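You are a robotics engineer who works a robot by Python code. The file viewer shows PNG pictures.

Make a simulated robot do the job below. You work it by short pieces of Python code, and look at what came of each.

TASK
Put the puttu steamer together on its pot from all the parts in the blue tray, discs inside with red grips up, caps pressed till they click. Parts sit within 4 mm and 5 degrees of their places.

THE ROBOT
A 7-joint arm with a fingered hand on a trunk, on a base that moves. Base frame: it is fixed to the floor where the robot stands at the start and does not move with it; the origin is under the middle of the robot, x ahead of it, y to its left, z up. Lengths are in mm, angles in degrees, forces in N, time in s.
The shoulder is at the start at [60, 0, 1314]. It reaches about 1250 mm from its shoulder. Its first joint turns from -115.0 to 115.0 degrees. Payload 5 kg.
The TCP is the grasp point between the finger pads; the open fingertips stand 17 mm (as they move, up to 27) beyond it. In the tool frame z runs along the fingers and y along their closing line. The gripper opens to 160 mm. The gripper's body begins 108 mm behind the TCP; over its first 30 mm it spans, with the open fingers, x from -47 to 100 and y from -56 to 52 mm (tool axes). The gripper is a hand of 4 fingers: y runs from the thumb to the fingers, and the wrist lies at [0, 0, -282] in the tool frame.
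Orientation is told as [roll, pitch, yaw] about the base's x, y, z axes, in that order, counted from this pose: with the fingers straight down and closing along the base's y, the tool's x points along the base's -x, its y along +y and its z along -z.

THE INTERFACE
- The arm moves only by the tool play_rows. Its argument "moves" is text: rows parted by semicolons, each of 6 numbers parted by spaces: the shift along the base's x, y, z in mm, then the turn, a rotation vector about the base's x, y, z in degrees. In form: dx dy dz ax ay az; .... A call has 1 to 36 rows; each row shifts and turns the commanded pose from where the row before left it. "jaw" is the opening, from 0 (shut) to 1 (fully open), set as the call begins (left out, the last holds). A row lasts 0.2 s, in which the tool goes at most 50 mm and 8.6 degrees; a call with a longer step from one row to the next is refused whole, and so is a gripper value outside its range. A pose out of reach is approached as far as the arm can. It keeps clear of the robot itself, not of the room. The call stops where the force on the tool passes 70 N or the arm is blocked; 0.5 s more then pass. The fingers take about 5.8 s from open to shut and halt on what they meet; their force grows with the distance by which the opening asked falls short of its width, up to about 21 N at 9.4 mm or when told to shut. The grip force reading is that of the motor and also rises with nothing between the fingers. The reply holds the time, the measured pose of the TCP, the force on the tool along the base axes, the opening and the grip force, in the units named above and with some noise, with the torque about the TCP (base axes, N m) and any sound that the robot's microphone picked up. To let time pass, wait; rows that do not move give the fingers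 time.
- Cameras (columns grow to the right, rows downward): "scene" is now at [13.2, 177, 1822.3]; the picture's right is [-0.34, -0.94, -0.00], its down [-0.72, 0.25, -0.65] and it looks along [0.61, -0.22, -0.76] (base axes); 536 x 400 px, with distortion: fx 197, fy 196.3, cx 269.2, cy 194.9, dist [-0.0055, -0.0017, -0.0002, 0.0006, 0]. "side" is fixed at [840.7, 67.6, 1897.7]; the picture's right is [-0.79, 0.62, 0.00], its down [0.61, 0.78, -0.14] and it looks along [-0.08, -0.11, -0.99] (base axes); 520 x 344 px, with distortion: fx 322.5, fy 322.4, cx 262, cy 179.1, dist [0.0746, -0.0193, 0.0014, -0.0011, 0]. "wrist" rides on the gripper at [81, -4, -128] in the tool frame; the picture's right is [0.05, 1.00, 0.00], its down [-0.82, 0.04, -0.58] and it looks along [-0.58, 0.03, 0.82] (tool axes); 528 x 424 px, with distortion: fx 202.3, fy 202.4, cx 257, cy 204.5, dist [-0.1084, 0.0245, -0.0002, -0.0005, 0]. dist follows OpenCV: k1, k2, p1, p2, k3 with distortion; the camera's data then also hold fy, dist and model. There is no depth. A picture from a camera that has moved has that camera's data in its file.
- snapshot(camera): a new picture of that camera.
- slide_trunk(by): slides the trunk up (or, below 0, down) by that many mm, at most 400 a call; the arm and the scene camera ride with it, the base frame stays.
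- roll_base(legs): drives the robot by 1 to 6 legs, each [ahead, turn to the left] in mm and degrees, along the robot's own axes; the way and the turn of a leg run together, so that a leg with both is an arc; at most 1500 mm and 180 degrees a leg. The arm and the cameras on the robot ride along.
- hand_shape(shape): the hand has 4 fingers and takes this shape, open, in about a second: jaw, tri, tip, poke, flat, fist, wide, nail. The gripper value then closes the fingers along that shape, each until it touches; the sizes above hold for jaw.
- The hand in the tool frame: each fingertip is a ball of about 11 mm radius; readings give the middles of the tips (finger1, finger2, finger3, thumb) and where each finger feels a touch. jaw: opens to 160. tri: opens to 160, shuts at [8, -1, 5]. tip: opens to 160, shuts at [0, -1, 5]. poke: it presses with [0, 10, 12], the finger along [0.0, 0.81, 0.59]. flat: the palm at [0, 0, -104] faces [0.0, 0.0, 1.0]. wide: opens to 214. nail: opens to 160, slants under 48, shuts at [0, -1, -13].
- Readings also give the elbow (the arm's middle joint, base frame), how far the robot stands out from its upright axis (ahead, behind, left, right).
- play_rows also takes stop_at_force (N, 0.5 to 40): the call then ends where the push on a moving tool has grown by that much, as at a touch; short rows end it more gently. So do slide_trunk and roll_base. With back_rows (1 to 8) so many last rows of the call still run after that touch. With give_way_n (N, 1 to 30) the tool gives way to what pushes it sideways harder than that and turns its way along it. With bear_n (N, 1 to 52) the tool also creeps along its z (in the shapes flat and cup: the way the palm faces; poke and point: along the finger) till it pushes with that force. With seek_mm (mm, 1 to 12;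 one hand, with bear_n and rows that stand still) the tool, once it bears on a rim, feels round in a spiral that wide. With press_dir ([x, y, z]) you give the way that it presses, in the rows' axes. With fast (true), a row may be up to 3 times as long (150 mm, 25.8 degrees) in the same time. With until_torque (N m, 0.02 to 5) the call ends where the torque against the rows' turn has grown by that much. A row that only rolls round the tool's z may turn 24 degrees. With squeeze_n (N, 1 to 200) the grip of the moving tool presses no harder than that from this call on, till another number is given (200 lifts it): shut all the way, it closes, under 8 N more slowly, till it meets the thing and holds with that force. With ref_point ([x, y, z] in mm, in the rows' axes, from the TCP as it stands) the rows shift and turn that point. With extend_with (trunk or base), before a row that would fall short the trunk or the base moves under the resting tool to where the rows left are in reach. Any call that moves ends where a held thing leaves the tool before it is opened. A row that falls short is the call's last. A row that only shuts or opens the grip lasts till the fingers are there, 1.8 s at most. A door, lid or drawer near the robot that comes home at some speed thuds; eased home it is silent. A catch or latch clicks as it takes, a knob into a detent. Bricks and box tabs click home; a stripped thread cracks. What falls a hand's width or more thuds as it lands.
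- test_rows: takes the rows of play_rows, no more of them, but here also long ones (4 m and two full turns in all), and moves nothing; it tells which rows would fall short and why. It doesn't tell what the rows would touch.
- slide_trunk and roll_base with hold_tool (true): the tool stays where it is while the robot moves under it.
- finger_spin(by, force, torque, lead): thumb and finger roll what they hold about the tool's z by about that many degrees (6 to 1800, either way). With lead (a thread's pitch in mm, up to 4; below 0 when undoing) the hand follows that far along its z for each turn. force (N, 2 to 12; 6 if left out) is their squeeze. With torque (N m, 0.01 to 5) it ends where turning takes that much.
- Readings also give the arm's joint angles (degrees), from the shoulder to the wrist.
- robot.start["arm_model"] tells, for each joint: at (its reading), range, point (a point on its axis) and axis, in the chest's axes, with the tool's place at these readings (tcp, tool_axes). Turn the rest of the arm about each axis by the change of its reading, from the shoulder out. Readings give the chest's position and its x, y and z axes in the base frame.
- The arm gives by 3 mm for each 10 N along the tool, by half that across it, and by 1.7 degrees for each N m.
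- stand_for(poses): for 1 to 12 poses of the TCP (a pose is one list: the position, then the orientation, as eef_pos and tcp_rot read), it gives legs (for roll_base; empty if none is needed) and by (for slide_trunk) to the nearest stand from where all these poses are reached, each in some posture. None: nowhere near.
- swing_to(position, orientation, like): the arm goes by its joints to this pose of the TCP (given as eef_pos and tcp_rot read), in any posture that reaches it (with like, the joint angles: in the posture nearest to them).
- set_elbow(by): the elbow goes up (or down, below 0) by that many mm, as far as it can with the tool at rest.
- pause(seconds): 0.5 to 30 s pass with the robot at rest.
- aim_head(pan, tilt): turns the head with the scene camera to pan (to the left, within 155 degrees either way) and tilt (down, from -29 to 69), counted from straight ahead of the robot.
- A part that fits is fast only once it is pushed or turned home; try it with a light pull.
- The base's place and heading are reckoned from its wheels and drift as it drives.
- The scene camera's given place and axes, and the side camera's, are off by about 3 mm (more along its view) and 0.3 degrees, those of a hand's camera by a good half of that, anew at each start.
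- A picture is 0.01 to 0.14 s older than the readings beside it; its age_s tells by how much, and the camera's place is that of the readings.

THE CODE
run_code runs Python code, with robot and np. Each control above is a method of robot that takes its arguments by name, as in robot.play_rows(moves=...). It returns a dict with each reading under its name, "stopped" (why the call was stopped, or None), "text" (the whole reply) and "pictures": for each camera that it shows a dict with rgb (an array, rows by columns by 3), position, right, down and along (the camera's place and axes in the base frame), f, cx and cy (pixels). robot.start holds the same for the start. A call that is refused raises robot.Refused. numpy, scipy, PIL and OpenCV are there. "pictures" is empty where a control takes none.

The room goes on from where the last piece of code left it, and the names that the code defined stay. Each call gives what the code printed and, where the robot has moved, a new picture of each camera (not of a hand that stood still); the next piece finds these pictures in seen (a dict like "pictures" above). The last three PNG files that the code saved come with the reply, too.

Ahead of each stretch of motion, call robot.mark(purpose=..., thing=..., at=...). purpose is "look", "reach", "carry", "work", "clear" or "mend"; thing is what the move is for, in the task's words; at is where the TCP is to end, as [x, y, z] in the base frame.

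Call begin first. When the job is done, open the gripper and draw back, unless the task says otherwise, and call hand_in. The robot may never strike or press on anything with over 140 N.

Request:
begin()

```text
The code runs in /workdir/runs/start0.
time: 0.0
eef_pos: [520.9, -368.7, 1108.4]
tcp_rot: [0.0, -0.1, 0.0]
force: [-0.3, 0.4, 0.8]
torque: [-0.02, 0.02, -0.01]
width: 159.9
finger_force: 0.1
shape: jaw
fingertips: [[30.2, 90.4, 6.7], [-0.3, 90.6, 7.2], [-29.3, 89.5, 7.2], [-0.1, -91.9, 3.5]]
joint angles: [59.9, 31.2, 26.3, 114.1, -21.2, 39.3, -110.3]
elbow: [224.6, -244.2, 1720.2]
trunk travel left (down, up): [-669.0, 321.0]
robot x, y, heading: [-1.6, 1.3, -0.1]
stands out: [587.0, 310.0, 350.0, 477.0]
chest position: [1.4, 0.6, 1314.4]
chest axes: [[1.0, 0.0, -0.0001], [0.0, 1.0, 0.0001], [0.0001, -0.0001, 1.0]]
head pan, tilt: [-19.6, 49.4]
at 0 s; pictures: scene, wrist, side
```

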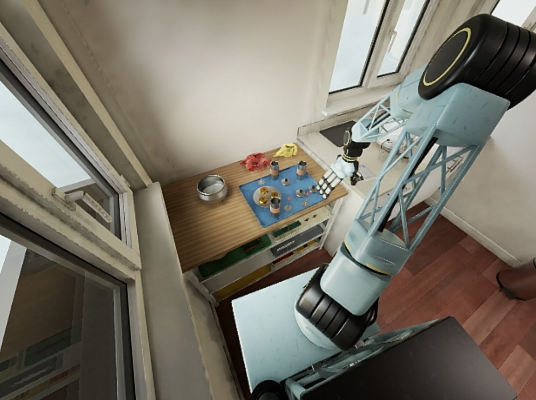

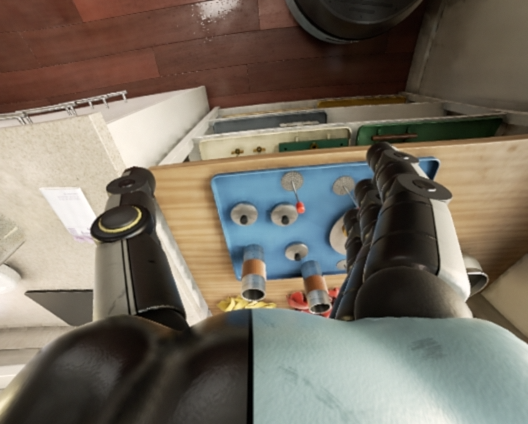

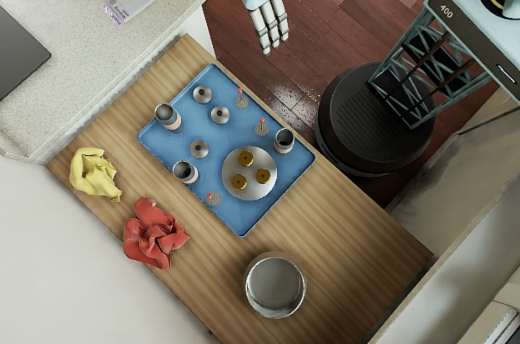

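```python
from PIL import Image
import cv2, json
print(robot.start.keys())
print(robot.start['arm_model'])
P=robot.start['pictures']
for k,v in P.items():
    print(k,{a:b for a,b in v.items() if a!='rgb'})
def crop(p,box,s,name):
    im=Image.fromarray(p['rgb']).crop(box); im=im.resize((im.width*s,im.height*s),Image.BICUBIC); im.save(name)
crop(P['side'],(125,50,335,330),5,'a.png')
crop(P['scene'],(185,140,345,240),8,'b.png')
crop(P['wrist'],(200,150,400,325),6,'c.png')
```

```text
dict_keys(['stopped', 'text', 'time', 'eef_pos', 'tcp_rot', 'force', 'torque', 'width', 'finger_force', 'shape', 'fingertips', 'joint angles', 'elbow', 'trunk travel left (down, up)', 'robot x, y, heading', 'stands out', 'chest position', 'chest axes', 'head pan, tilt', 'pictures', 'arm_model'])
{'at': [59.89, 31.23, 26.28, 114.14, -21.21, 39.26, -110.27], 'range': [[-112.0, 112.0], [-18.0, 155.0], [-147.0, 147.0], [2.0, 147.0], [-164.0, 164.0], [-115.0, 115.0], [-172.0, 172.0]], 'point': [[59.9, 0.1, -99.9], [59.9, 0.1, 0.1], [98.9, -67.0, 128.1], [222.9, -242.8, 406.9], [334.4, -300.6, 318.2], [520.5, -369.2, 75.7], [520.6, -369.2, 5.7]], 'axis': [[0.0001, -0.0001, -1.0], [0.865, 0.5017, 0.0], [0.2601, -0.4485, 0.8551], [0.5857, 0.7774, 0.2295], [0.5941, -0.2191, -0.774], [0.3465, 0.9381, 0.0005], [0.0006, 0.0003, -1.0]], 'slides': [False, False, False, False, False, False, False], 'tcp': [520.7, -369.1, -206.0], 'tool_axes': [[-1.0, 0.0001, -0.0006], [0.0001, 1.0, 0.0003], [0.0006, 0.0003, -1.0]]}
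scene {'position': array([  13.2,  177. , 1822.3]), 'right': array([-3.352e-01, -9.421e-01, -1.000e-04]), 'down': array([-0.7153,  0.2545, -0.6508]), 'along': array([ 0.6132, -0.2181, -0.7592]), 'f': 197.0, 'cx': 269.2, 'cy': 194.9, 'fy': 196.3, 'dist': array([-0.0055, -0.0017, -0.0002,  0.0006,  0.    ]), 'model': 'radial', 'age_s': 0.027}
wrist {'position': array([ 440.2, -372.5, 1236.8]), 'right': array([-0.0526,  0.9986,  0.    ]), 'down': array([0.8155, 0.043 , 0.5771]), 'along': array([ 0.5763,  0.0303, -0.8167]), 'f': 202.3, 'cx': 257.0, 'cy': 204.5, 'fy': 202.4, 'dist': array([-0.1084,  0.0245, -0.0002, -0.0005,  0.    ]), 'model': 'radial', 'age_s': 0.032}
side {'position': array([ 840.7,   67.6, 1897.7]), 'right': array([-0.7851,  0.6194,  0.    ]), 'down': array([ 0.6137,  0.7778, -0.1359]), 'along': array([-0.0842, -0.1067, -0.9907]), 'f': 322.5, 'cx': 262.0, 'cy': 179.1, 'fy': 322.4, 'dist': array([ 0.0746, -0.0193,  0.0014, -0.0011,  0.    ]), 'model': 'radial', 'age_s': 0.061}
at 0 s; pictures: a.png, b.png, c.png
```

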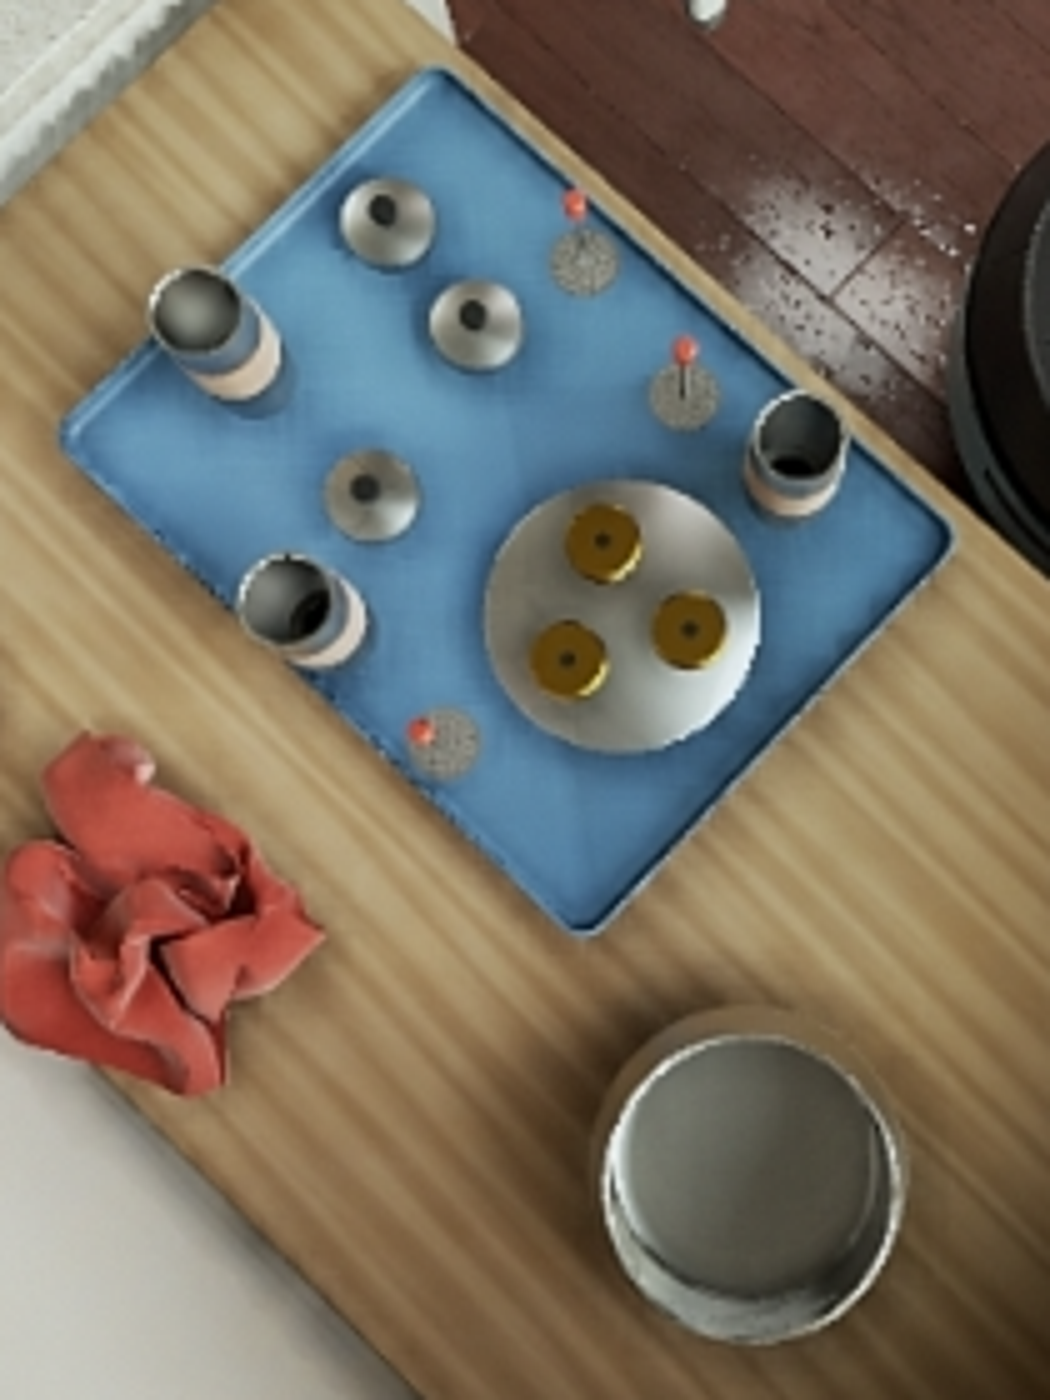

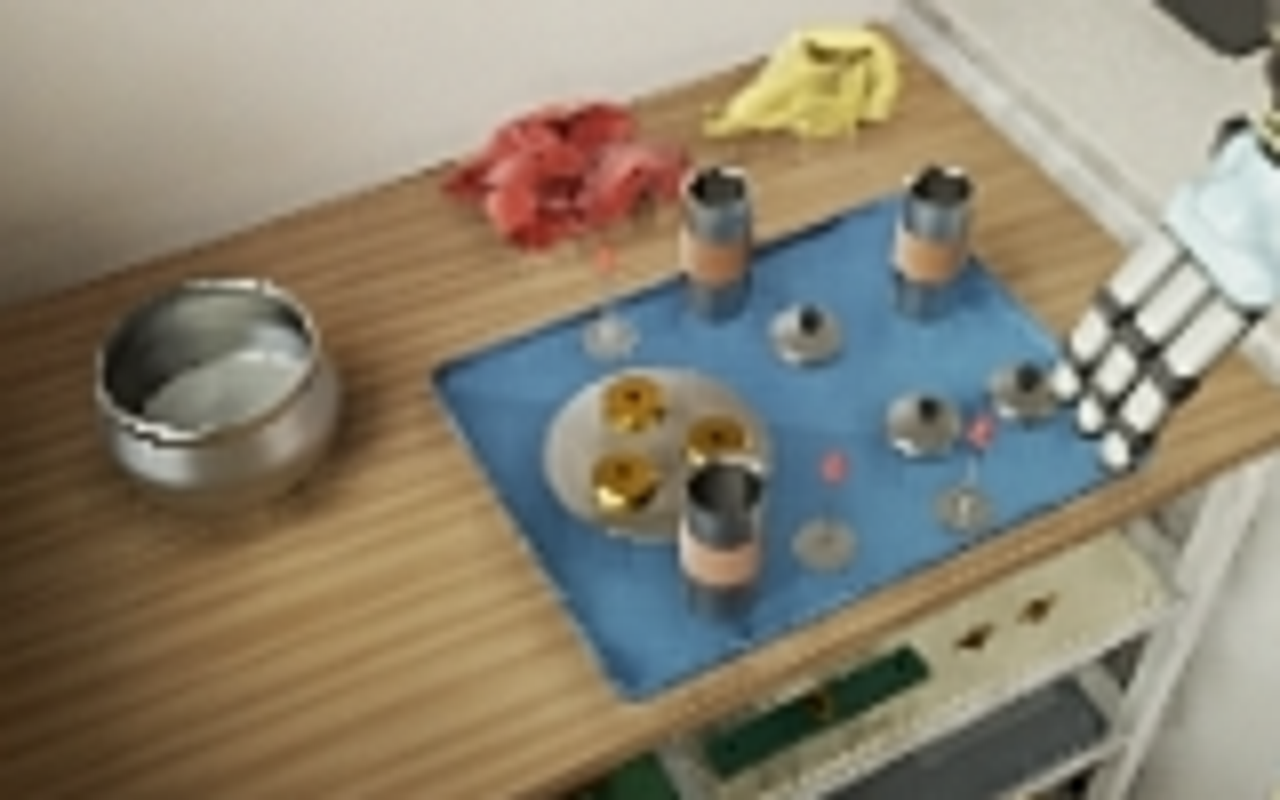

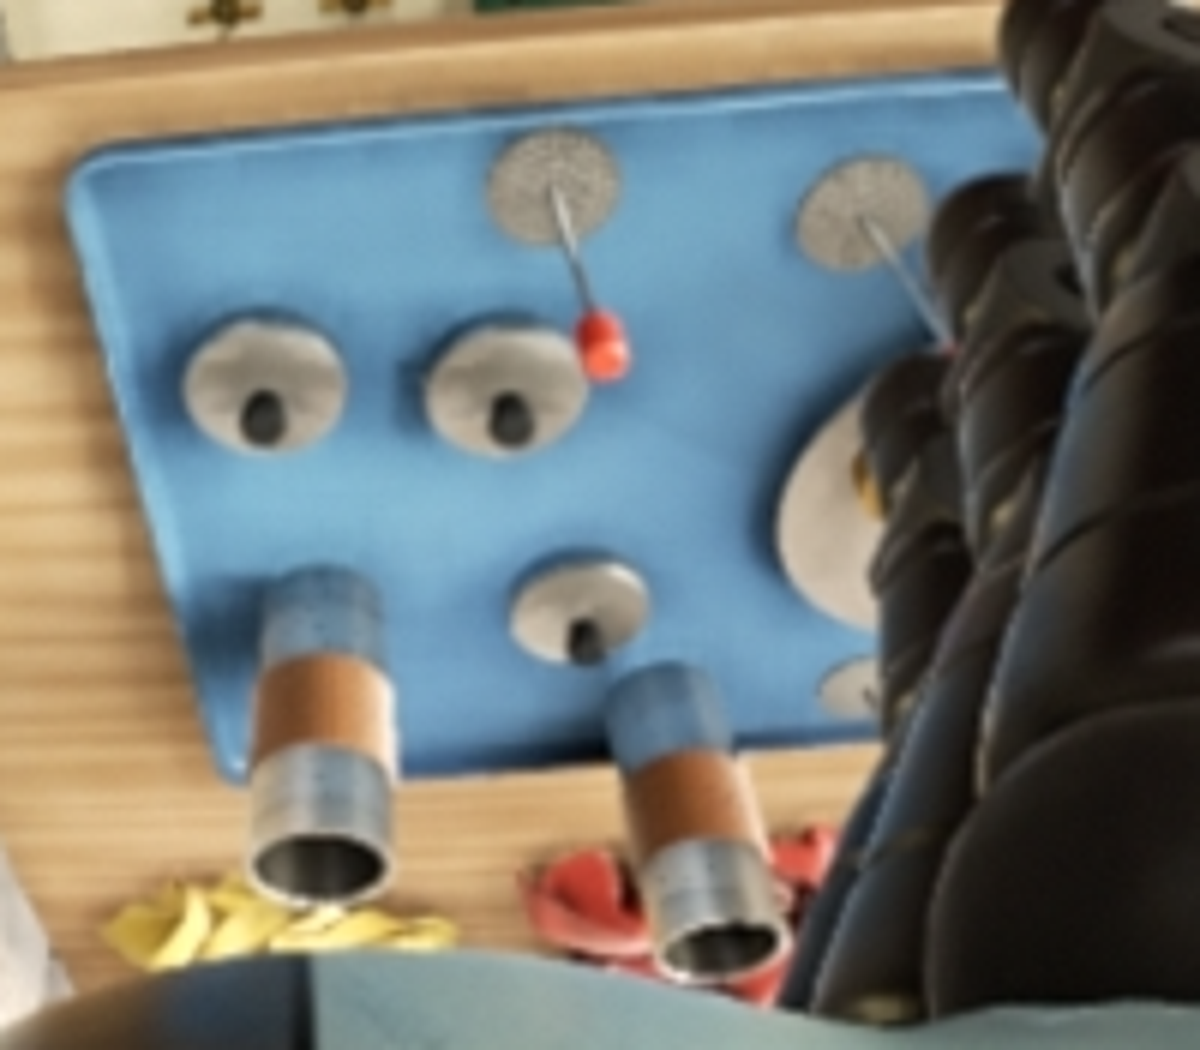

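```python
from scipy.optimize import least_squares
from scipy.spatial.transform import Rotation as Rot
def KD(p):
    return np.array([[p['f'],0,p['cx']],[0,p['fy'],p['cy']],[0,0,1.]]), np.array(p['dist'],float)
def RM(p):
    R=np.array([p['right'],p['down'],p['along']],float)
    U,S,V=np.linalg.svd(R); return U@V
def proj(p,X):
    X=np.atleast_2d(np.array(X,float)); c=(X-p['position'])@RM(p).T
    x=c[:,0]/c[:,2]; y=c[:,1]/c[:,2]; k1,k2,p1,p2,k3=p['dist']; r2=x*x+y*y
    d=1+k1*r2+k2*r2**2+k3*r2**3
    xd=x*d+2*p1*x*y+p2*(r2+2*x*x); yd=y*d+p1*(r2+2*y*y)+2*p2*x*y
    return np.c_[p['f']*xd+p['cx'],p['fy']*yd+p['cy']]
def ray(p,uv):
    K,D=KD(p)
    n=cv2.undistortPointsIter(np.array(uv,float).reshape(-1,1,2),K,D,None,None,(3,100,1e-9)).reshape(-1,2)
    d=np.c_[n,np.ones(len(n))]@RM(p); d/=np.linalg.norm(d,axis=1)[:,None]
    return d if len(d)>1 else d[0]
def onz(p,uv,z):
    d=np.atleast_2d(ray(p,uv)); X=p['position']+d*((z-p['position'][2])/d[:,2])[:,None]
    return X if len(X)>1 else X[0]
def tri(obs):
    A=np.zeros((3,3));b=np.zeros(3)
    for p,uv in obs:
        d=ray(p,uv);M=np.eye(3)-np.outer(d,d);A+=M;b+=M@p['position']
    X=np.linalg.solve(A,b)
    r=least_squares(lambda X:np.concatenate([proj(p,X)[0]-uv for p,uv in obs]),X)
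    return r.x.round(1),r.fun.round(2)
def snap(cam,n=6):
    ps=[robot.snapshot(camera=cam)['pictures'][cam] for i in range(n)]
    p=dict(ps[-1]); p['rgb']=np.mean([q['rgb'].astype(float) for q in ps],0).round().astype(np.uint8)
    for k in ['position','right','down','along']: p[k]=np.mean([q[k] for q in ps],0)
    return p
def view(p,box,s,name,curves=(),pts=(),gamma=1.0):
    x0,y0,x1,y1=[int(v) for v in box]
    im=np.array(Image.fromarray(p['rgb']).crop((x0,y0,x1,y1)).resize(((x1-x0)*s,(y1-y0)*s),Image.LANCZOS))
    if gamma!=1: im=(255*(im/255.)**gamma).astype(np.uint8)
    im=np.ascontiguousarray(im)
    cols=[(255,0,0),(0,255,0),(255,0,255),(255,255,0),(0,255,255)]
    f=lambda uv:((uv-[x0,y0]+.5)*s-.5)
    for i,c in enumerate(curves):
        for q in f(proj(p,c)):
            if np.all(np.abs(q)<1e4): cv2.circle(im,(int(round(q[0])),int(round(q[1]))),1,cols[i%5],-1)
    for q in pts:
        q=f(np.array(q,float)); cv2.drawMarker(im,(int(round(q[0])),int(round(q[1]))),(0,255,0),cv2.MARKER_CROSS,6,1)
    step=10 if s>=5 else 20
    for u in range((x0//step+1)*step,x1,step):
        X=int((u-x0+.5)*s); cv2.line(im,(X,0),(X,6),(255,255,0),1); cv2.putText(im,str(u),(X-12,18),0,.38,(255,255,0),1)
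    for v in range((y0//step+1)*step,y1,step):
        Y=int((v-y0+.5)*s); cv2.line(im,(0,Y),(6,Y),(255,255,0),1); cv2.putText(im,str(v),(8,Y+4),0,.38,(255,255,0),1)
    Image.fromarray(im).save(name)
def circ(x,y,z,r,n=60):
    t=np.linspace(0,2*np.pi,n,endpoint=False); return np.c_[x+r*np.cos(t),y+r*np.sin(t),np.full(n,float(z))]
S0=snap('side',8); C0=snap('scene',8); W0=snap('wrist',8)
fs=lambda x,y:np.array([125+(x+.5)/5-.5,50+(y+.5)/5-.5])
fc=lambda x,y:np.array([185+(x+.5)/8-.5,140+(y+.5)/8-.5])
fw=lambda x,y:np.array([200+(x+.5)/6-.5,150+(y+.5)/6-.5])
O={
'tubeA top':[(S0,fs(195,309)),(C0,fc(939,185)),(W0,fw(320,868))],
'tubeB top':[(S0,fs(285,599)),(C0,fc(718,186)),(W0,fw(722,950))],
'tubeC top':[(S0,fs(799,436)),(C0,fc(723,489))],
'disc1':[(S0,fs(585,262)),(C0,fc(964,509)),(W0,fw(554,186))],
'disc2':[(S0,fs(685,397)),(C0,fc(825,544)),(W0,fw(864,213))],
'disc3':[(S0,fs(445,743)),(C0,fc(609,337))],
'grip1':[(S0,fs(575,204)),(C0,fc(980,431)),(W0,fw(601,345))],
'grip2':[(S0,fs(685,351)),(C0,fc(833,467))],
'grip3':[(S0,fs(421,731)),(C0,fc(604,257))],
'cap1':[(S0,fs(387,223)),(C0,fc(1024,390)),(W0,fw(264,386))],
'cap2':[(S0,fs(476,325)),(C0,fc(922,424)),(W0,fw(506,391))],
'cap3':[(S0,fs(371,495)),(C0,fc(805,334)),(W0,fw(579,611))],
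'knob1':[(S0,fs(382,209)),(C0,fc(1029,376)),(W0,fw(262,417))],
'knob2':[(S0,fs(473,314)),(C0,fc(927,409)),(W0,fw(510,419))],
'knob3':[(S0,fs(365,487)),(C0,fc(809,319)),(W0,fw(585,642))],
'noz1':[(S0,fs(602,540)),(C0,fc(716,437))],
'noz2':[(S0,fs(690,628)),(C0,fc(623,472))],
'noz3':[(S0,fs(567,659)),(C0,fc(632,394))],
'lid':[(S0,fs(622,615)),(C0,fc(658,452))],
'pot':[(S0,fs(752,1189)),(C0,fc(208,361))],
'traycorner1':[(S0,fs(435,66)),(W0,fw(80,165))],
'traycorner2':[(S0,fs(955,535)),(C0,fc(632,700))],
'traycorner3':[(S0,fs(582,938)),(C0,fc(434,373))],
}
for k,v in O.items(): print(k,*tri(v))
print(robot.snapshot(camera='side')['text'])
```

```text
tubeA top [ 865. -360.  989.] [ 0.4   0.8   1.41  0.79 -0.29  0.49]
tubeB top [ 925.1 -190.4  989.4] [ 0.75  0.77  1.18  0.64 -0.56  0.61]
tubeC top [636.5 -85.1 989.2] [ 0.34  0.61  1.26 -0.35]
disc1 [ 642.9 -288.3  858.8] [ 0.91  0.38  0.89  1.08 -0.4   0.76]
disc2 [ 647.  -173.2  859.8] [ 1.27  0.31  0.89  1.12 -0.57  0.93]
disc3 [912.5 -88.8 870.3] [ 0.23  0.41  0.98 -0.24]
grip1 [ 643.3 -287.9  953.3] [ 1.03  0.61  1.09  0.88 -0.43  0.64]
grip2 [ 650.9 -173.6  960.6] [ 0.26  0.48  1.   -0.33]
grip3 [912.8 -88.8 962.1] [ 0.27  0.48  1.17 -0.3 ]
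cap1 [ 732.8 -389.   865.1] [ 0.44  0.54  1.2   1.14 -0.22  0.64]
cap2 [ 728.7 -295.3  867.2] [ 0.74  0.68  1.3   0.73 -0.35  0.61]
cap3 [ 852.2 -245.9  868.2] [ 0.68  0.75  1.37  0.78 -0.41  0.65]
knob1 [ 731.6 -388.9  885.4] [ 0.6   0.67  1.19  0.92 -0.34  0.61]
knob2 [ 727.7 -295.9  885.5] [ 0.75  0.65  1.2   0.8  -0.38  0.62]
knob3 [ 851.6 -246.5  886.9] [ 0.81  0.75  1.18  0.75 -0.54  0.68]
noz1 [ 755.6 -125.6  897.5] [ 0.25  0.45  0.98 -0.28]
noz2 [746.8 -47.  896.4] [ 0.28  0.49  1.06 -0.25]
noz3 [819.4 -79.  898.5] [ 0.27  0.48  1.08 -0.27]
lid [773.8 -83.4 875.4] [ 0.23  0.4   0.87 -0.22]
pot [922.5 231.9 942. ] [ 0.21  0.32  0.85 -0.05]
traycorner1 [ 639.5 -455.1  864.2] [ 1.09  0.69 -0.75  0.38]
traycorner2 [570.7   7.9 866.8] [ 0.22  0.38  0.73 -0.16]
traycorner3 [918.5  61.7 872.5] [ 0.23  0.38  0.92 -0.15]
taken
at 0 s; pictures: none, as the robot has not moved
```

```python
for yaw in [0,30,-30,90]:
    poses=[[965,245,1150,0,0,yaw],[965,245,980,0,0,yaw],[925,-190,950,0,0,yaw],[865,-360,950,0,0,yaw],[640,-85,950,0,0,yaw],[730,-390,885,0,0,yaw]]
    r=robot.stand_for(poses=poses); print(yaw,r['text'])
print(robot.test_rows(moves="253 285 -100 0 0 0; 0 0 -120 0 0 0; 0 0 150 0 0 0; 150 315 0 0 0 0; 0 0 -80 0 0 0; 45 12 0 0 0 0; 0 0 250 0 0 0")['text'])
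view(S0,(210,115,310,210),11,'a.png')
view(S0,(145,75,255,215),8,'b.png')
view(S0,(235,243,315,325),12,'c.png')
```

```text
0 legs: [[225.0, 0.0]]
by: 0.0
30 legs: [[225.0, 0.0]]
by: 0.0
-30 legs: [[225.0, 0.0]]
by: 0.0
90 legs: [[225.0, 0.0]]
by: 0.0
every row is in reach
fingertips at the last pose, as now bent (base frame): [[939.0, 333.0, 1201.0], [969.0, 333.0, 1201.0], [999.0, 333.0, 1201.0], [969.0, 151.0, 1204.0]]
at 0 s; pictures: scene, wrist, side, a.png, b.png, c.png
```

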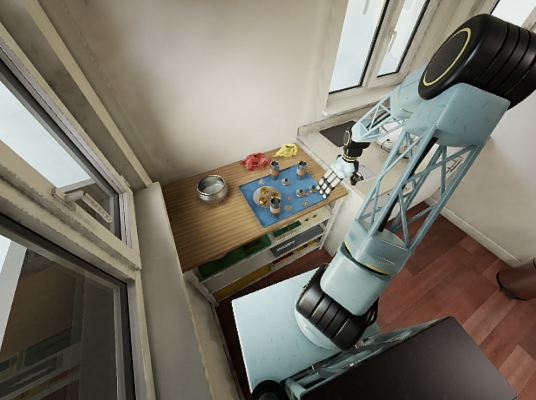

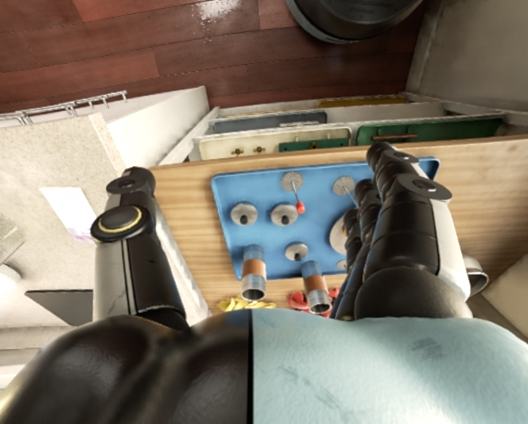

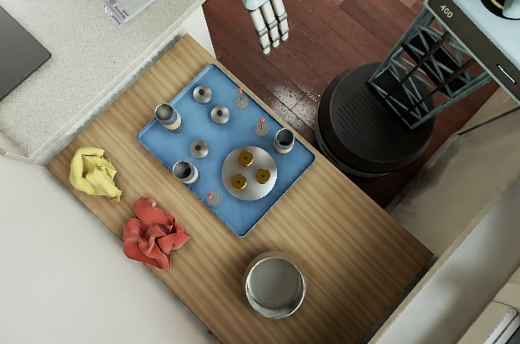

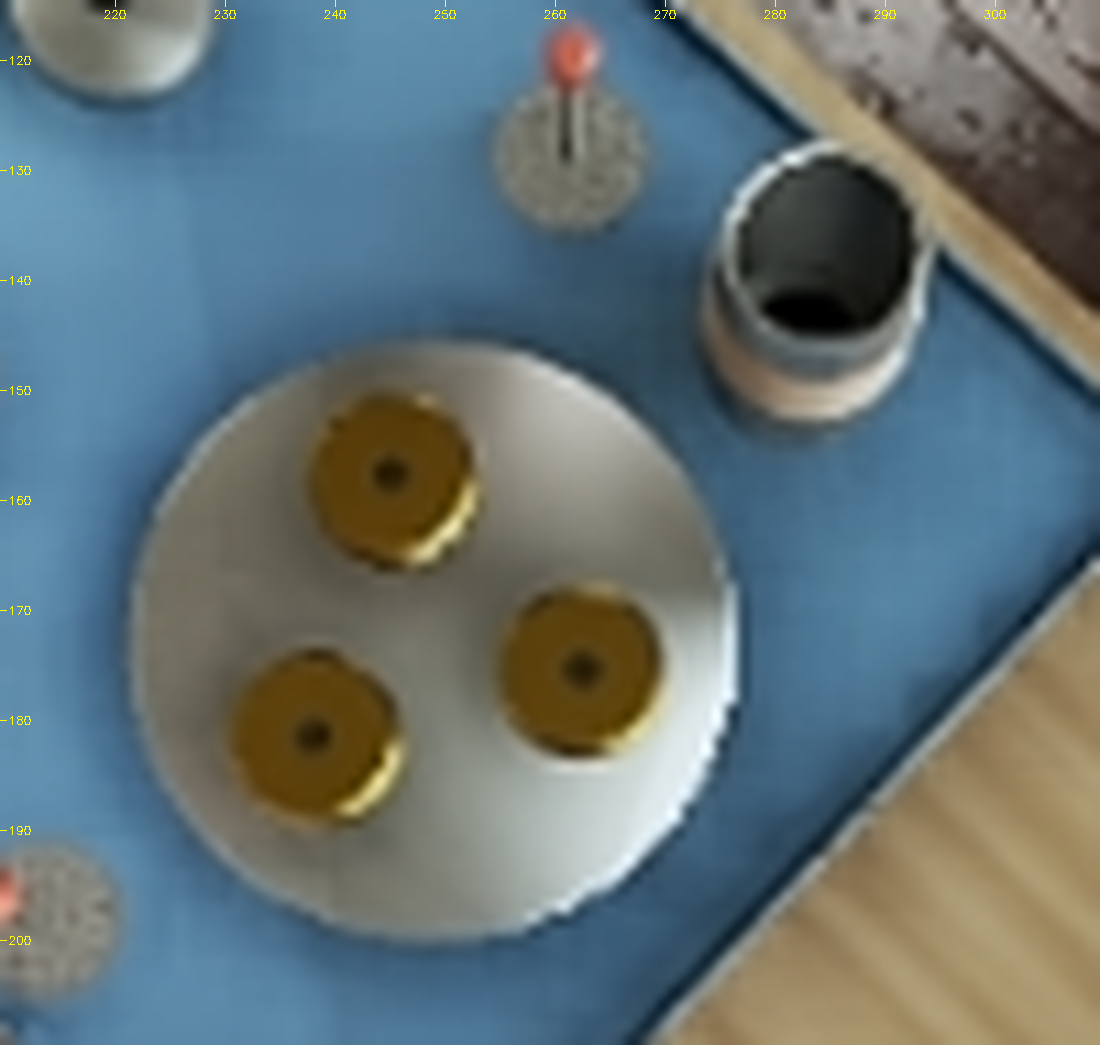

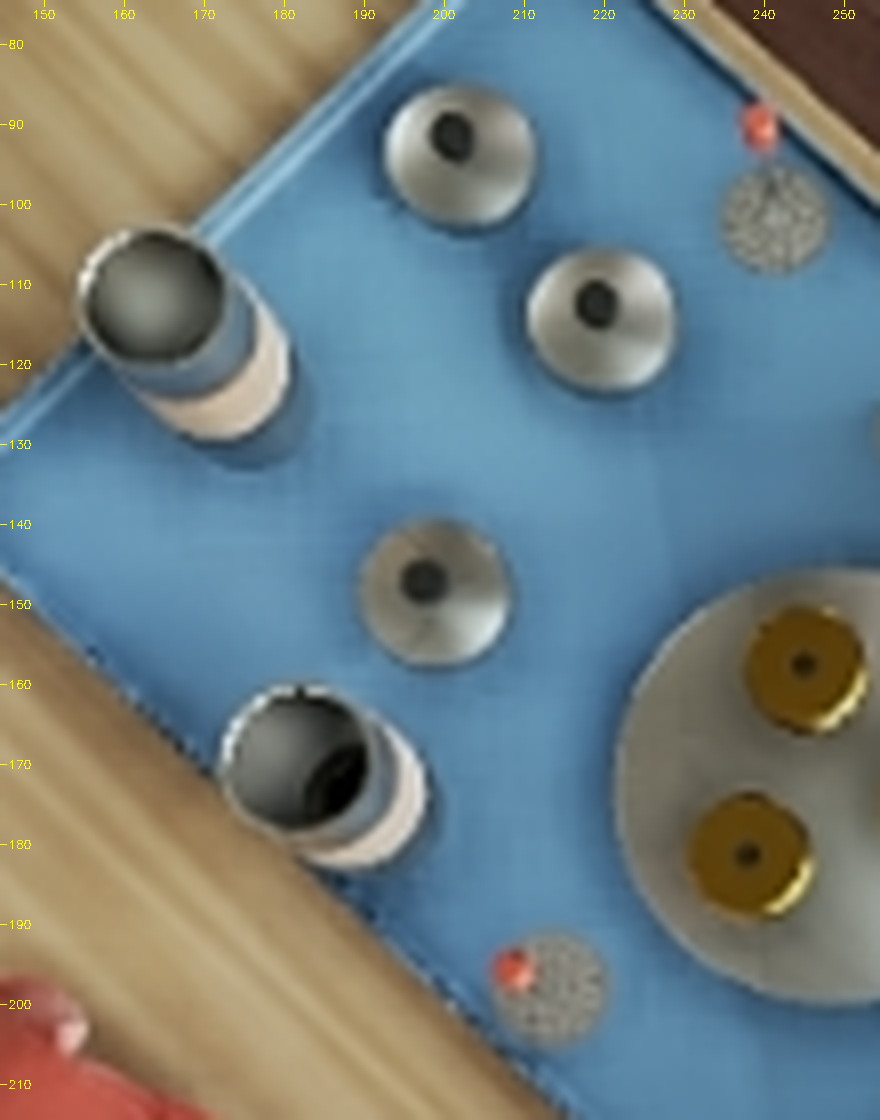

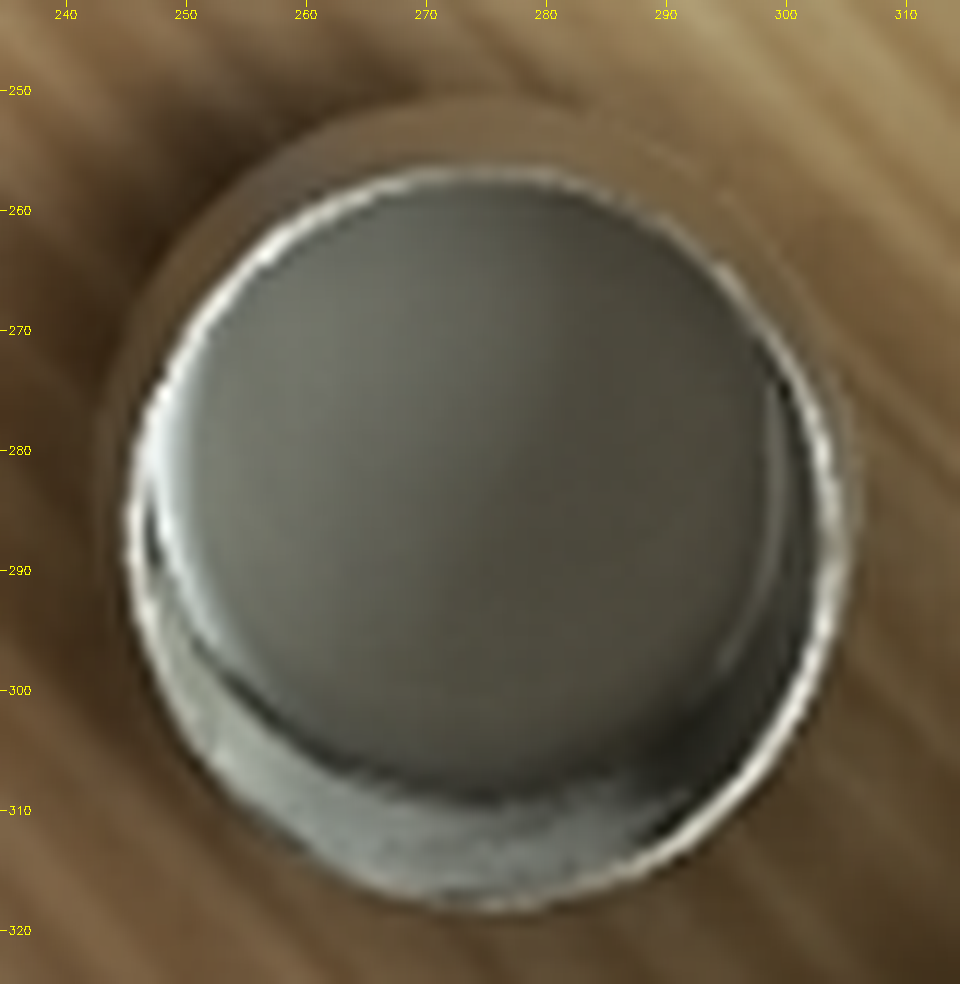

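```python
print('table edge',onz(S0,[[187,34],[320,152],[433,256]],855).round())
print('left wall',onz(S0,[[433,258],[370,340]],855).round())
view(S0,(280,0,520,270),4,'a.png',curves=[circ(0,0,30,280),circ(0,0,300,280),circ(0,0,300,310)])
for dx in [100,130,160,190]:
    r=robot.stand_for(poses=[[965-dx,245,1150,0,0,0],[965-dx,245,1240,0,0,0],[865-dx,-360,980,0,0,0],[640-dx,-85,980,0,0,0]]); print(dx,r['text'])
```

```text
table edge [[ 643. -597.  855.]
 [ 546.    3.  855.]
 [ 485.  472.  855.]]
left wall [[489. 476. 855.]
 [799. 536. 855.]]
100 legs: [[75.0, 0.0]]
by: 100.0
130 legs: [[75.0, 0.0]]
by: 0.0
160 legs: [[75.0, 0.0]]
by: 0.0
190 legs: []
by: 0.0
at 0 s; pictures: scene, wrist, side, a.png
```

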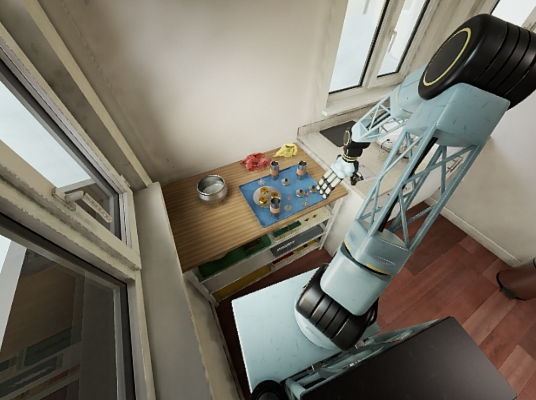

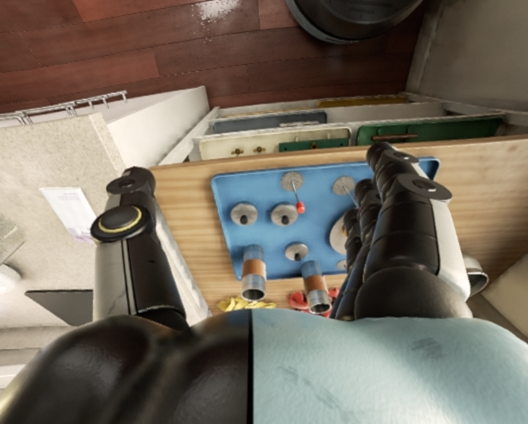

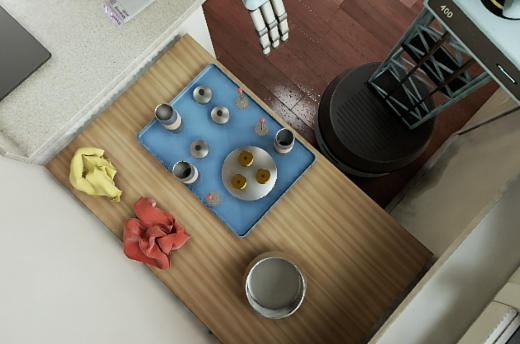

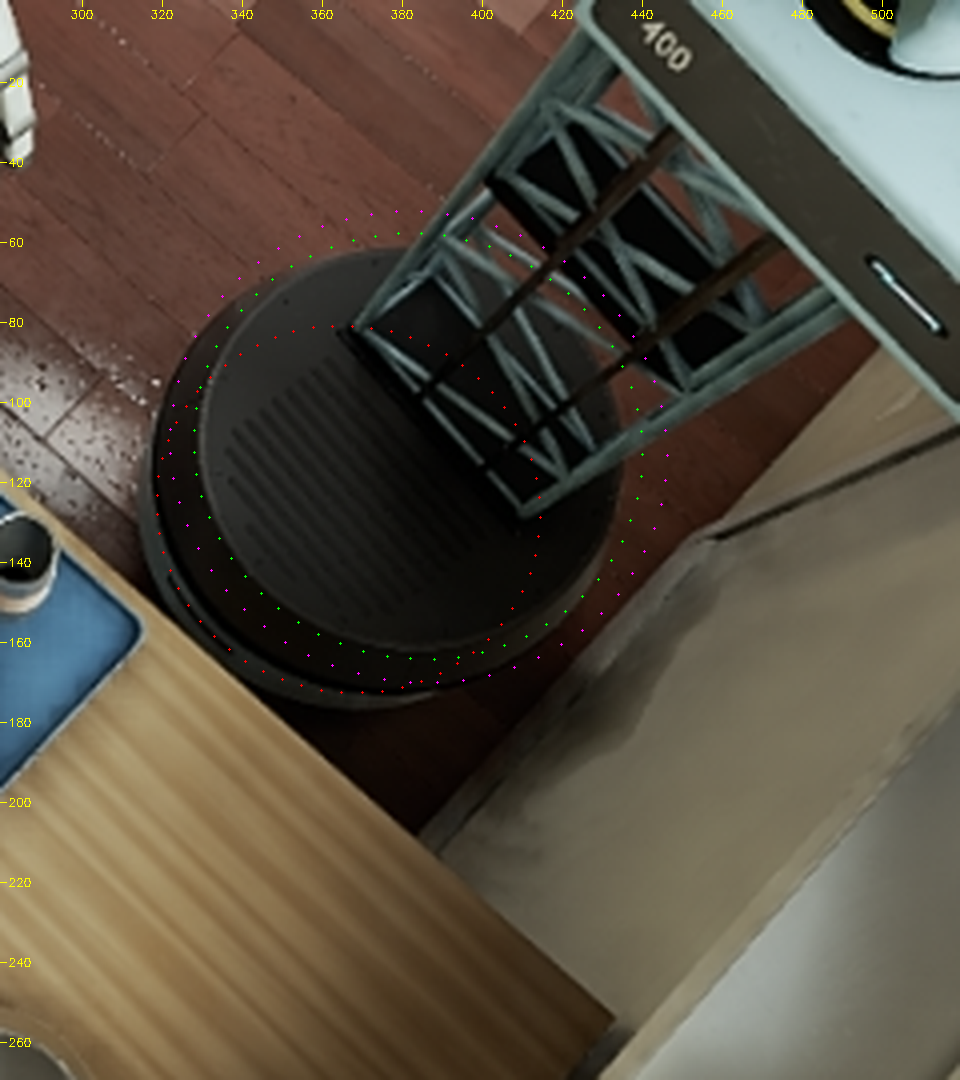

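```python
robot.mark(purpose='reach',thing='steamer lid with three nozzles',at=[671,-369,1108])
r=robot.roll_base(legs=[[150,0]]); print(r['text'])
S1=snap('side',6); C1=snap('scene',8); W1=snap('wrist',8)
view(C1,(185,150,375,270),7,'a.png')
view(W1,(150,50,420,290),5,'b.png')
```

```text
time: 1.4
eef_pos: [673.7, -368.7, 1108.6]
tcp_rot: [0.0, -0.1, 0.0]
force: [0.1, -0.4, 0.2]
torque: [0.02, -0.06, -0.01]
width: 159.9
finger_force: 0.1
shape: jaw
fingertips: [[30.2, 90.4, 6.7], [-0.3, 90.6, 7.2], [-29.3, 89.5, 7.2], [-0.1, -91.9, 3.5]]
joint angles: [59.9, 31.2, 26.2, 114.1, -21.2, 39.3, -110.2]
elbow: [373.1, -241.6, 1719.2]
trunk travel left (down, up): [-669.0, 321.0]
robot x, y, heading: [151.6, -1.0, -0.3]
stands out: [586.0, 310.0, 350.0, 478.0]
chest position: [152.2, 0.3, 1313.3]
chest axes: [[1.0, 0.0008, 0.0009], [-0.0008, 1.0, 0.0001], [-0.0009, -0.0001, 1.0]]
head pan, tilt: [-19.6, 49.4]
at 1 s; pictures: scene, wrist, side, a.png, b.png
```

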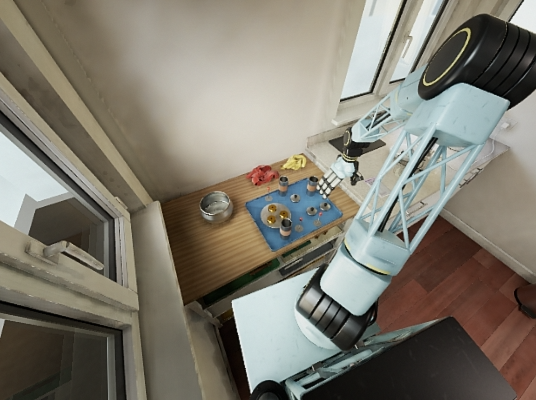

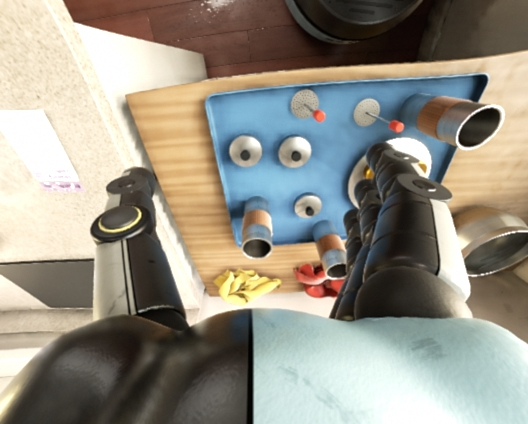

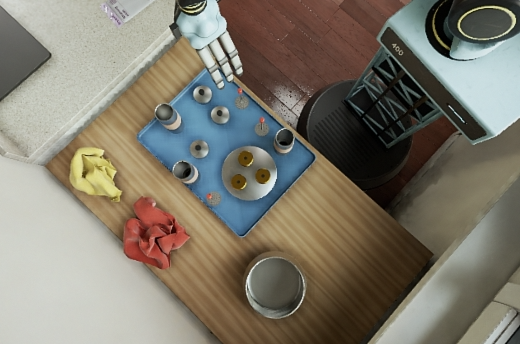

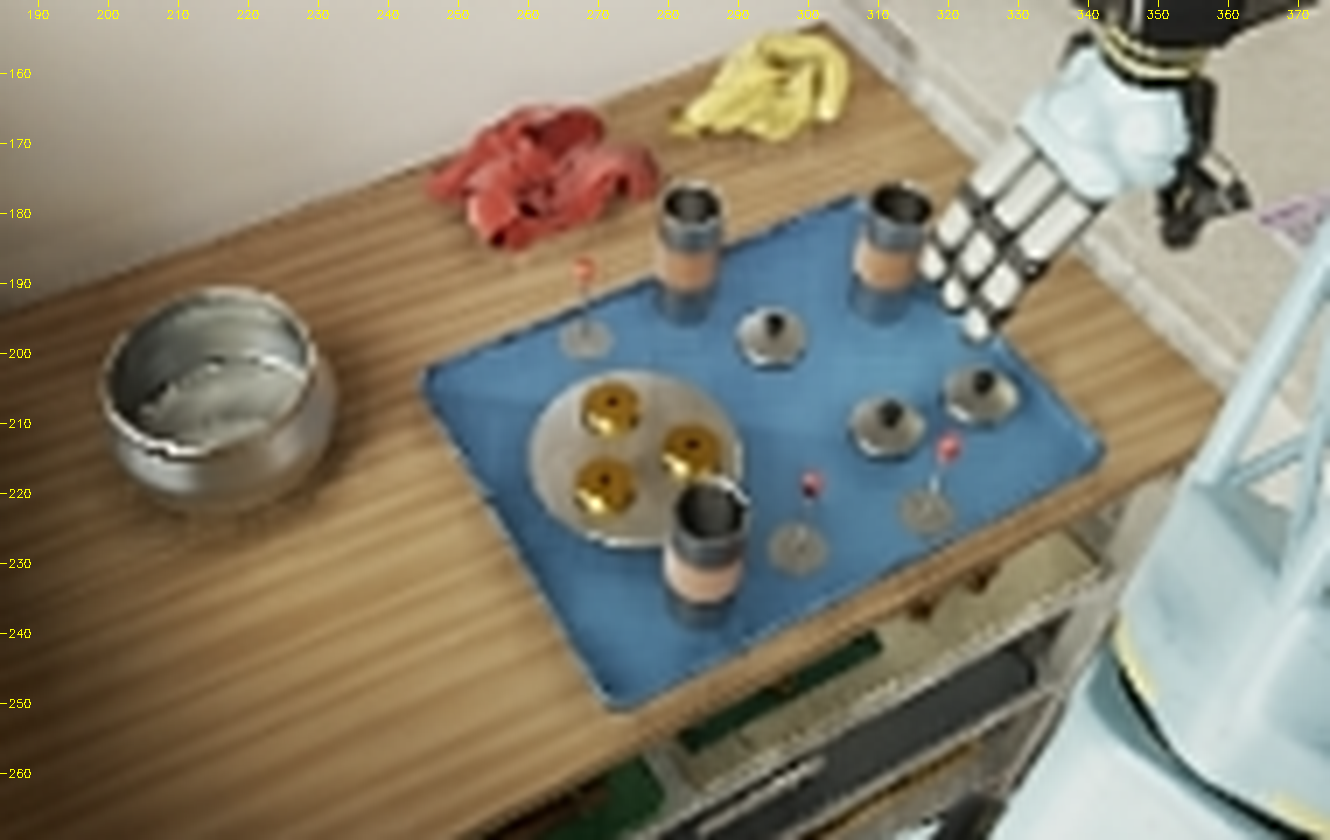

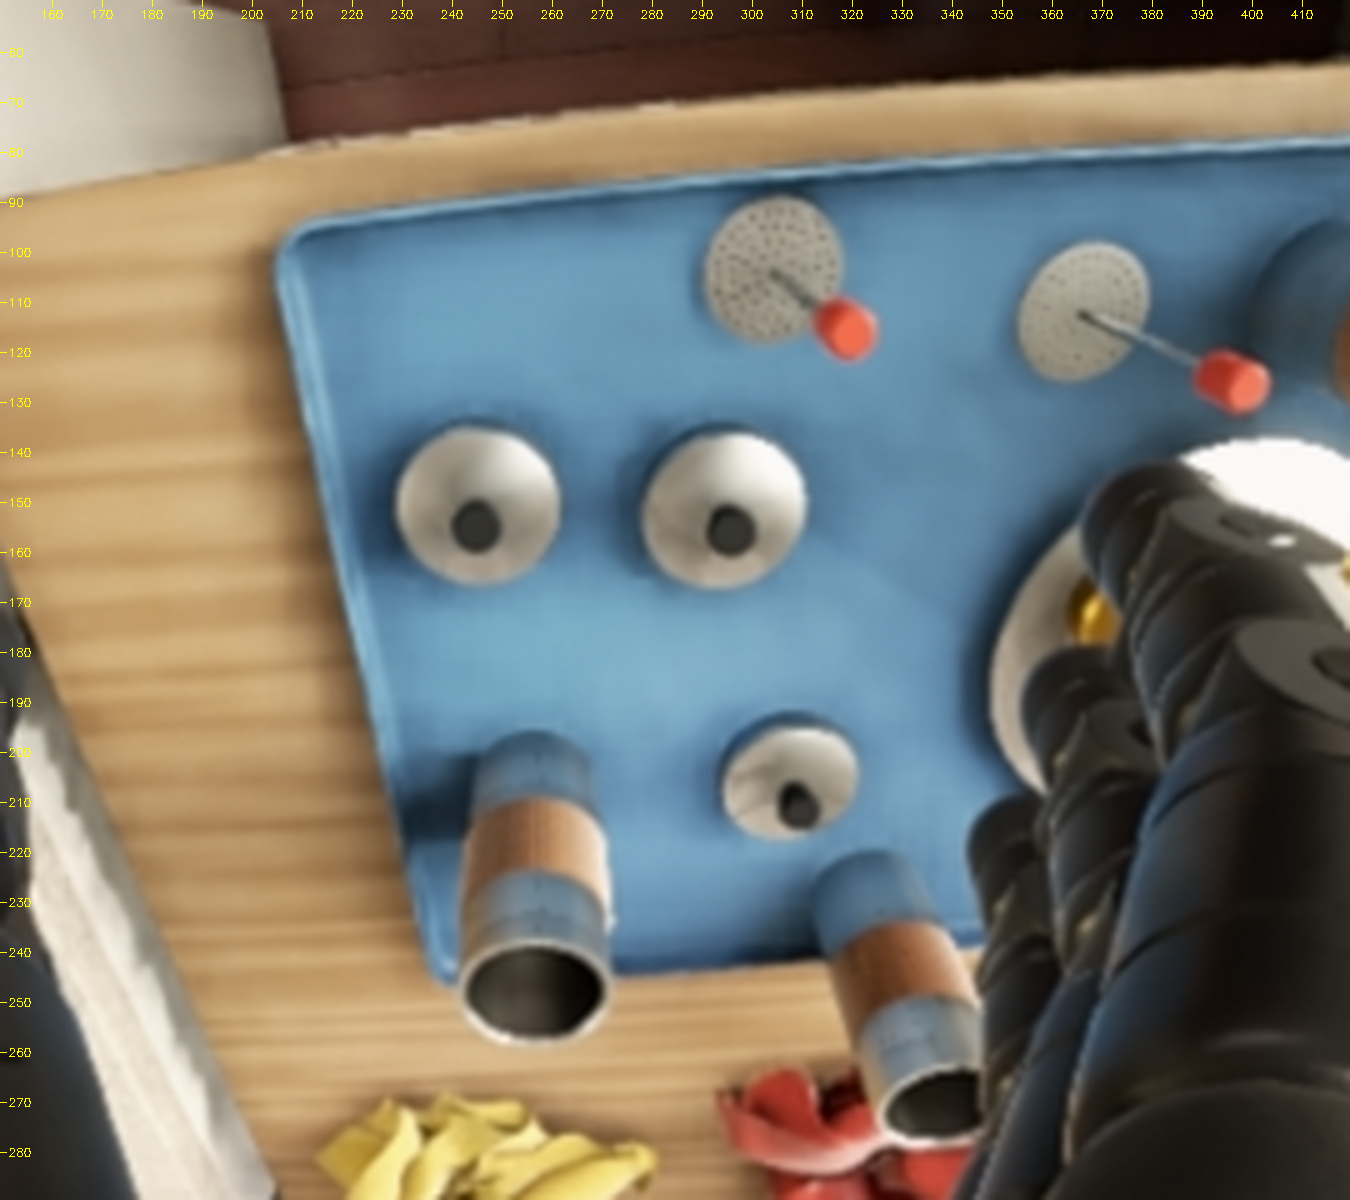

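```python
R0=np.diag([-1.,1,-1])
def Rtool(rpy): return Rot.from_euler('xyz',rpy,degrees=True).as_matrix()@R0
last=r
cmd=np.array(r['eef_pos'],float); cyaw=0.0
def brief(r):
    for l in r['text'].split('\n'):
        if not l.startswith(('elbow','trunk','robot x','stands','chest','head','shape')): print(l)
def mkrows(wps,yaw=None,v=40,rad=30,acc=14):
    pts=[cmd.copy()]+[np.array(w,float) for w in wps]
    path=[pts[0]]
    for i in range(1,len(pts)-1):
        a,b,c=pts[i-1:i+2]; la=np.linalg.norm(b-a); lc=np.linalg.norm(c-b); q=min(rad,la/2,lc/2)
        p0=b+(a-b)/la*q; p2=b+(c-b)/lc*q
        for t in np.linspace(0,1,12): path.append((1-t)**2*p0+2*t*(1-t)*b+t*t*p2)
    path.append(pts[-1]); path=np.array(path)
    s=np.r_[0,np.cumsum(np.linalg.norm(np.diff(path,axis=0),axis=1))]; L=s[-1]
    dy=0 if yaw is None else yaw-cyaw
    for n in range(1,200):
        w=np.array([min(v,acc*(i+.7),acc*(n-i-.3)) for i in range(n)],float)
        if w.sum()>=L and abs(dy)*w.max()/w.sum()<=8: break
    fr=np.r_[0,np.cumsum(w)]/w.sum()
    Q=np.c_[[np.interp(fr*L,s,path[:,k]) for k in range(3)]].T
    return np.c_[np.diff(Q,axis=0),np.zeros((n,2)),np.diff(fr)*dy]
def txt(rows): return '; '.join(' '.join('%.3f'%x for x in r) for r in rows)
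def play(rows,quiet=False,**kw):
    global cmd,cyaw,last
    rows=np.array(rows,float)
    r=robot.play_rows(moves=txt(rows),**kw); last=r
    cmd=cmd+rows[:,:3].sum(0); cyaw+=rows[:,5].sum()
    if r['stopped'] or 'bear_n' in kw or 'give_way_n' in kw: cmd=np.array(r['eef_pos'],float)
    if not quiet: brief(r); print('cmd',cmd.round(1),round(cyaw,1),'stopped:',r['stopped'])
    return r
def go(wps,yaw=None,v=40,rad=30,acc=14,still=0,**kw):
    rows=mkrows(wps,yaw,v,rad,acc)
    if still: rows=np.r_[rows,np.zeros((still,6))]
    return play(rows,**kw)
robot.mark(purpose='reach',thing='steamer lid with three nozzles',at=[774,-84,1030])
go([[745,-170,1075],[774,-84,1030]],yaw=-23.7,rad=60,jaw=0.88)
W2=snap('wrist',8); C2=snap('scene',4); S2=snap('side',4); r2=last
view(W2,(100,0,528,330),3,'a.png')
print({a:b for a,b in W2.items() if a!='rgb'})
```

```text
time: 4.1
eef_pos: [771.2, -83.6, 1029.0]
tcp_rot: [0.0, 0.0, -23.4]
force: [0.3, -0.1, 0.0]
torque: [0.03, 0.01, 0.01]
width: 140.6
finger_force: 0.0
fingertips: [[30.0, 80.3, 7.0], [-0.6, 80.4, 7.2], [-29.3, 80.7, 6.3], [-0.6, -82.9, 4.2]]
joint angles: [21.7, 35.5, 15.9, 118.6, -19.6, 28.3, -57.6]
joints allow a turn about the tool's z of: [300.0, -150.0]
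cmd [ 774.  -84. 1030.] -23.7 stopped: None
{'position': array([ 697.6,  -54.9, 1157.5]), 'right': array([0.3528, 0.9357, 0.0016]), 'down': array([ 0.7628, -0.2886,  0.5787]), 'along': array([ 0.5419, -0.2029, -0.8156]), 'f': 202.3, 'cx': 257.0, 'cy': 204.5, 'fy': 202.4, 'dist': array([-0.1084,  0.0245, -0.0002, -0.0005,  0.    ]), 'model': 'radial', 'age_s': 0.044}
at 4 s; pictures: scene, wrist, side, a.png
```

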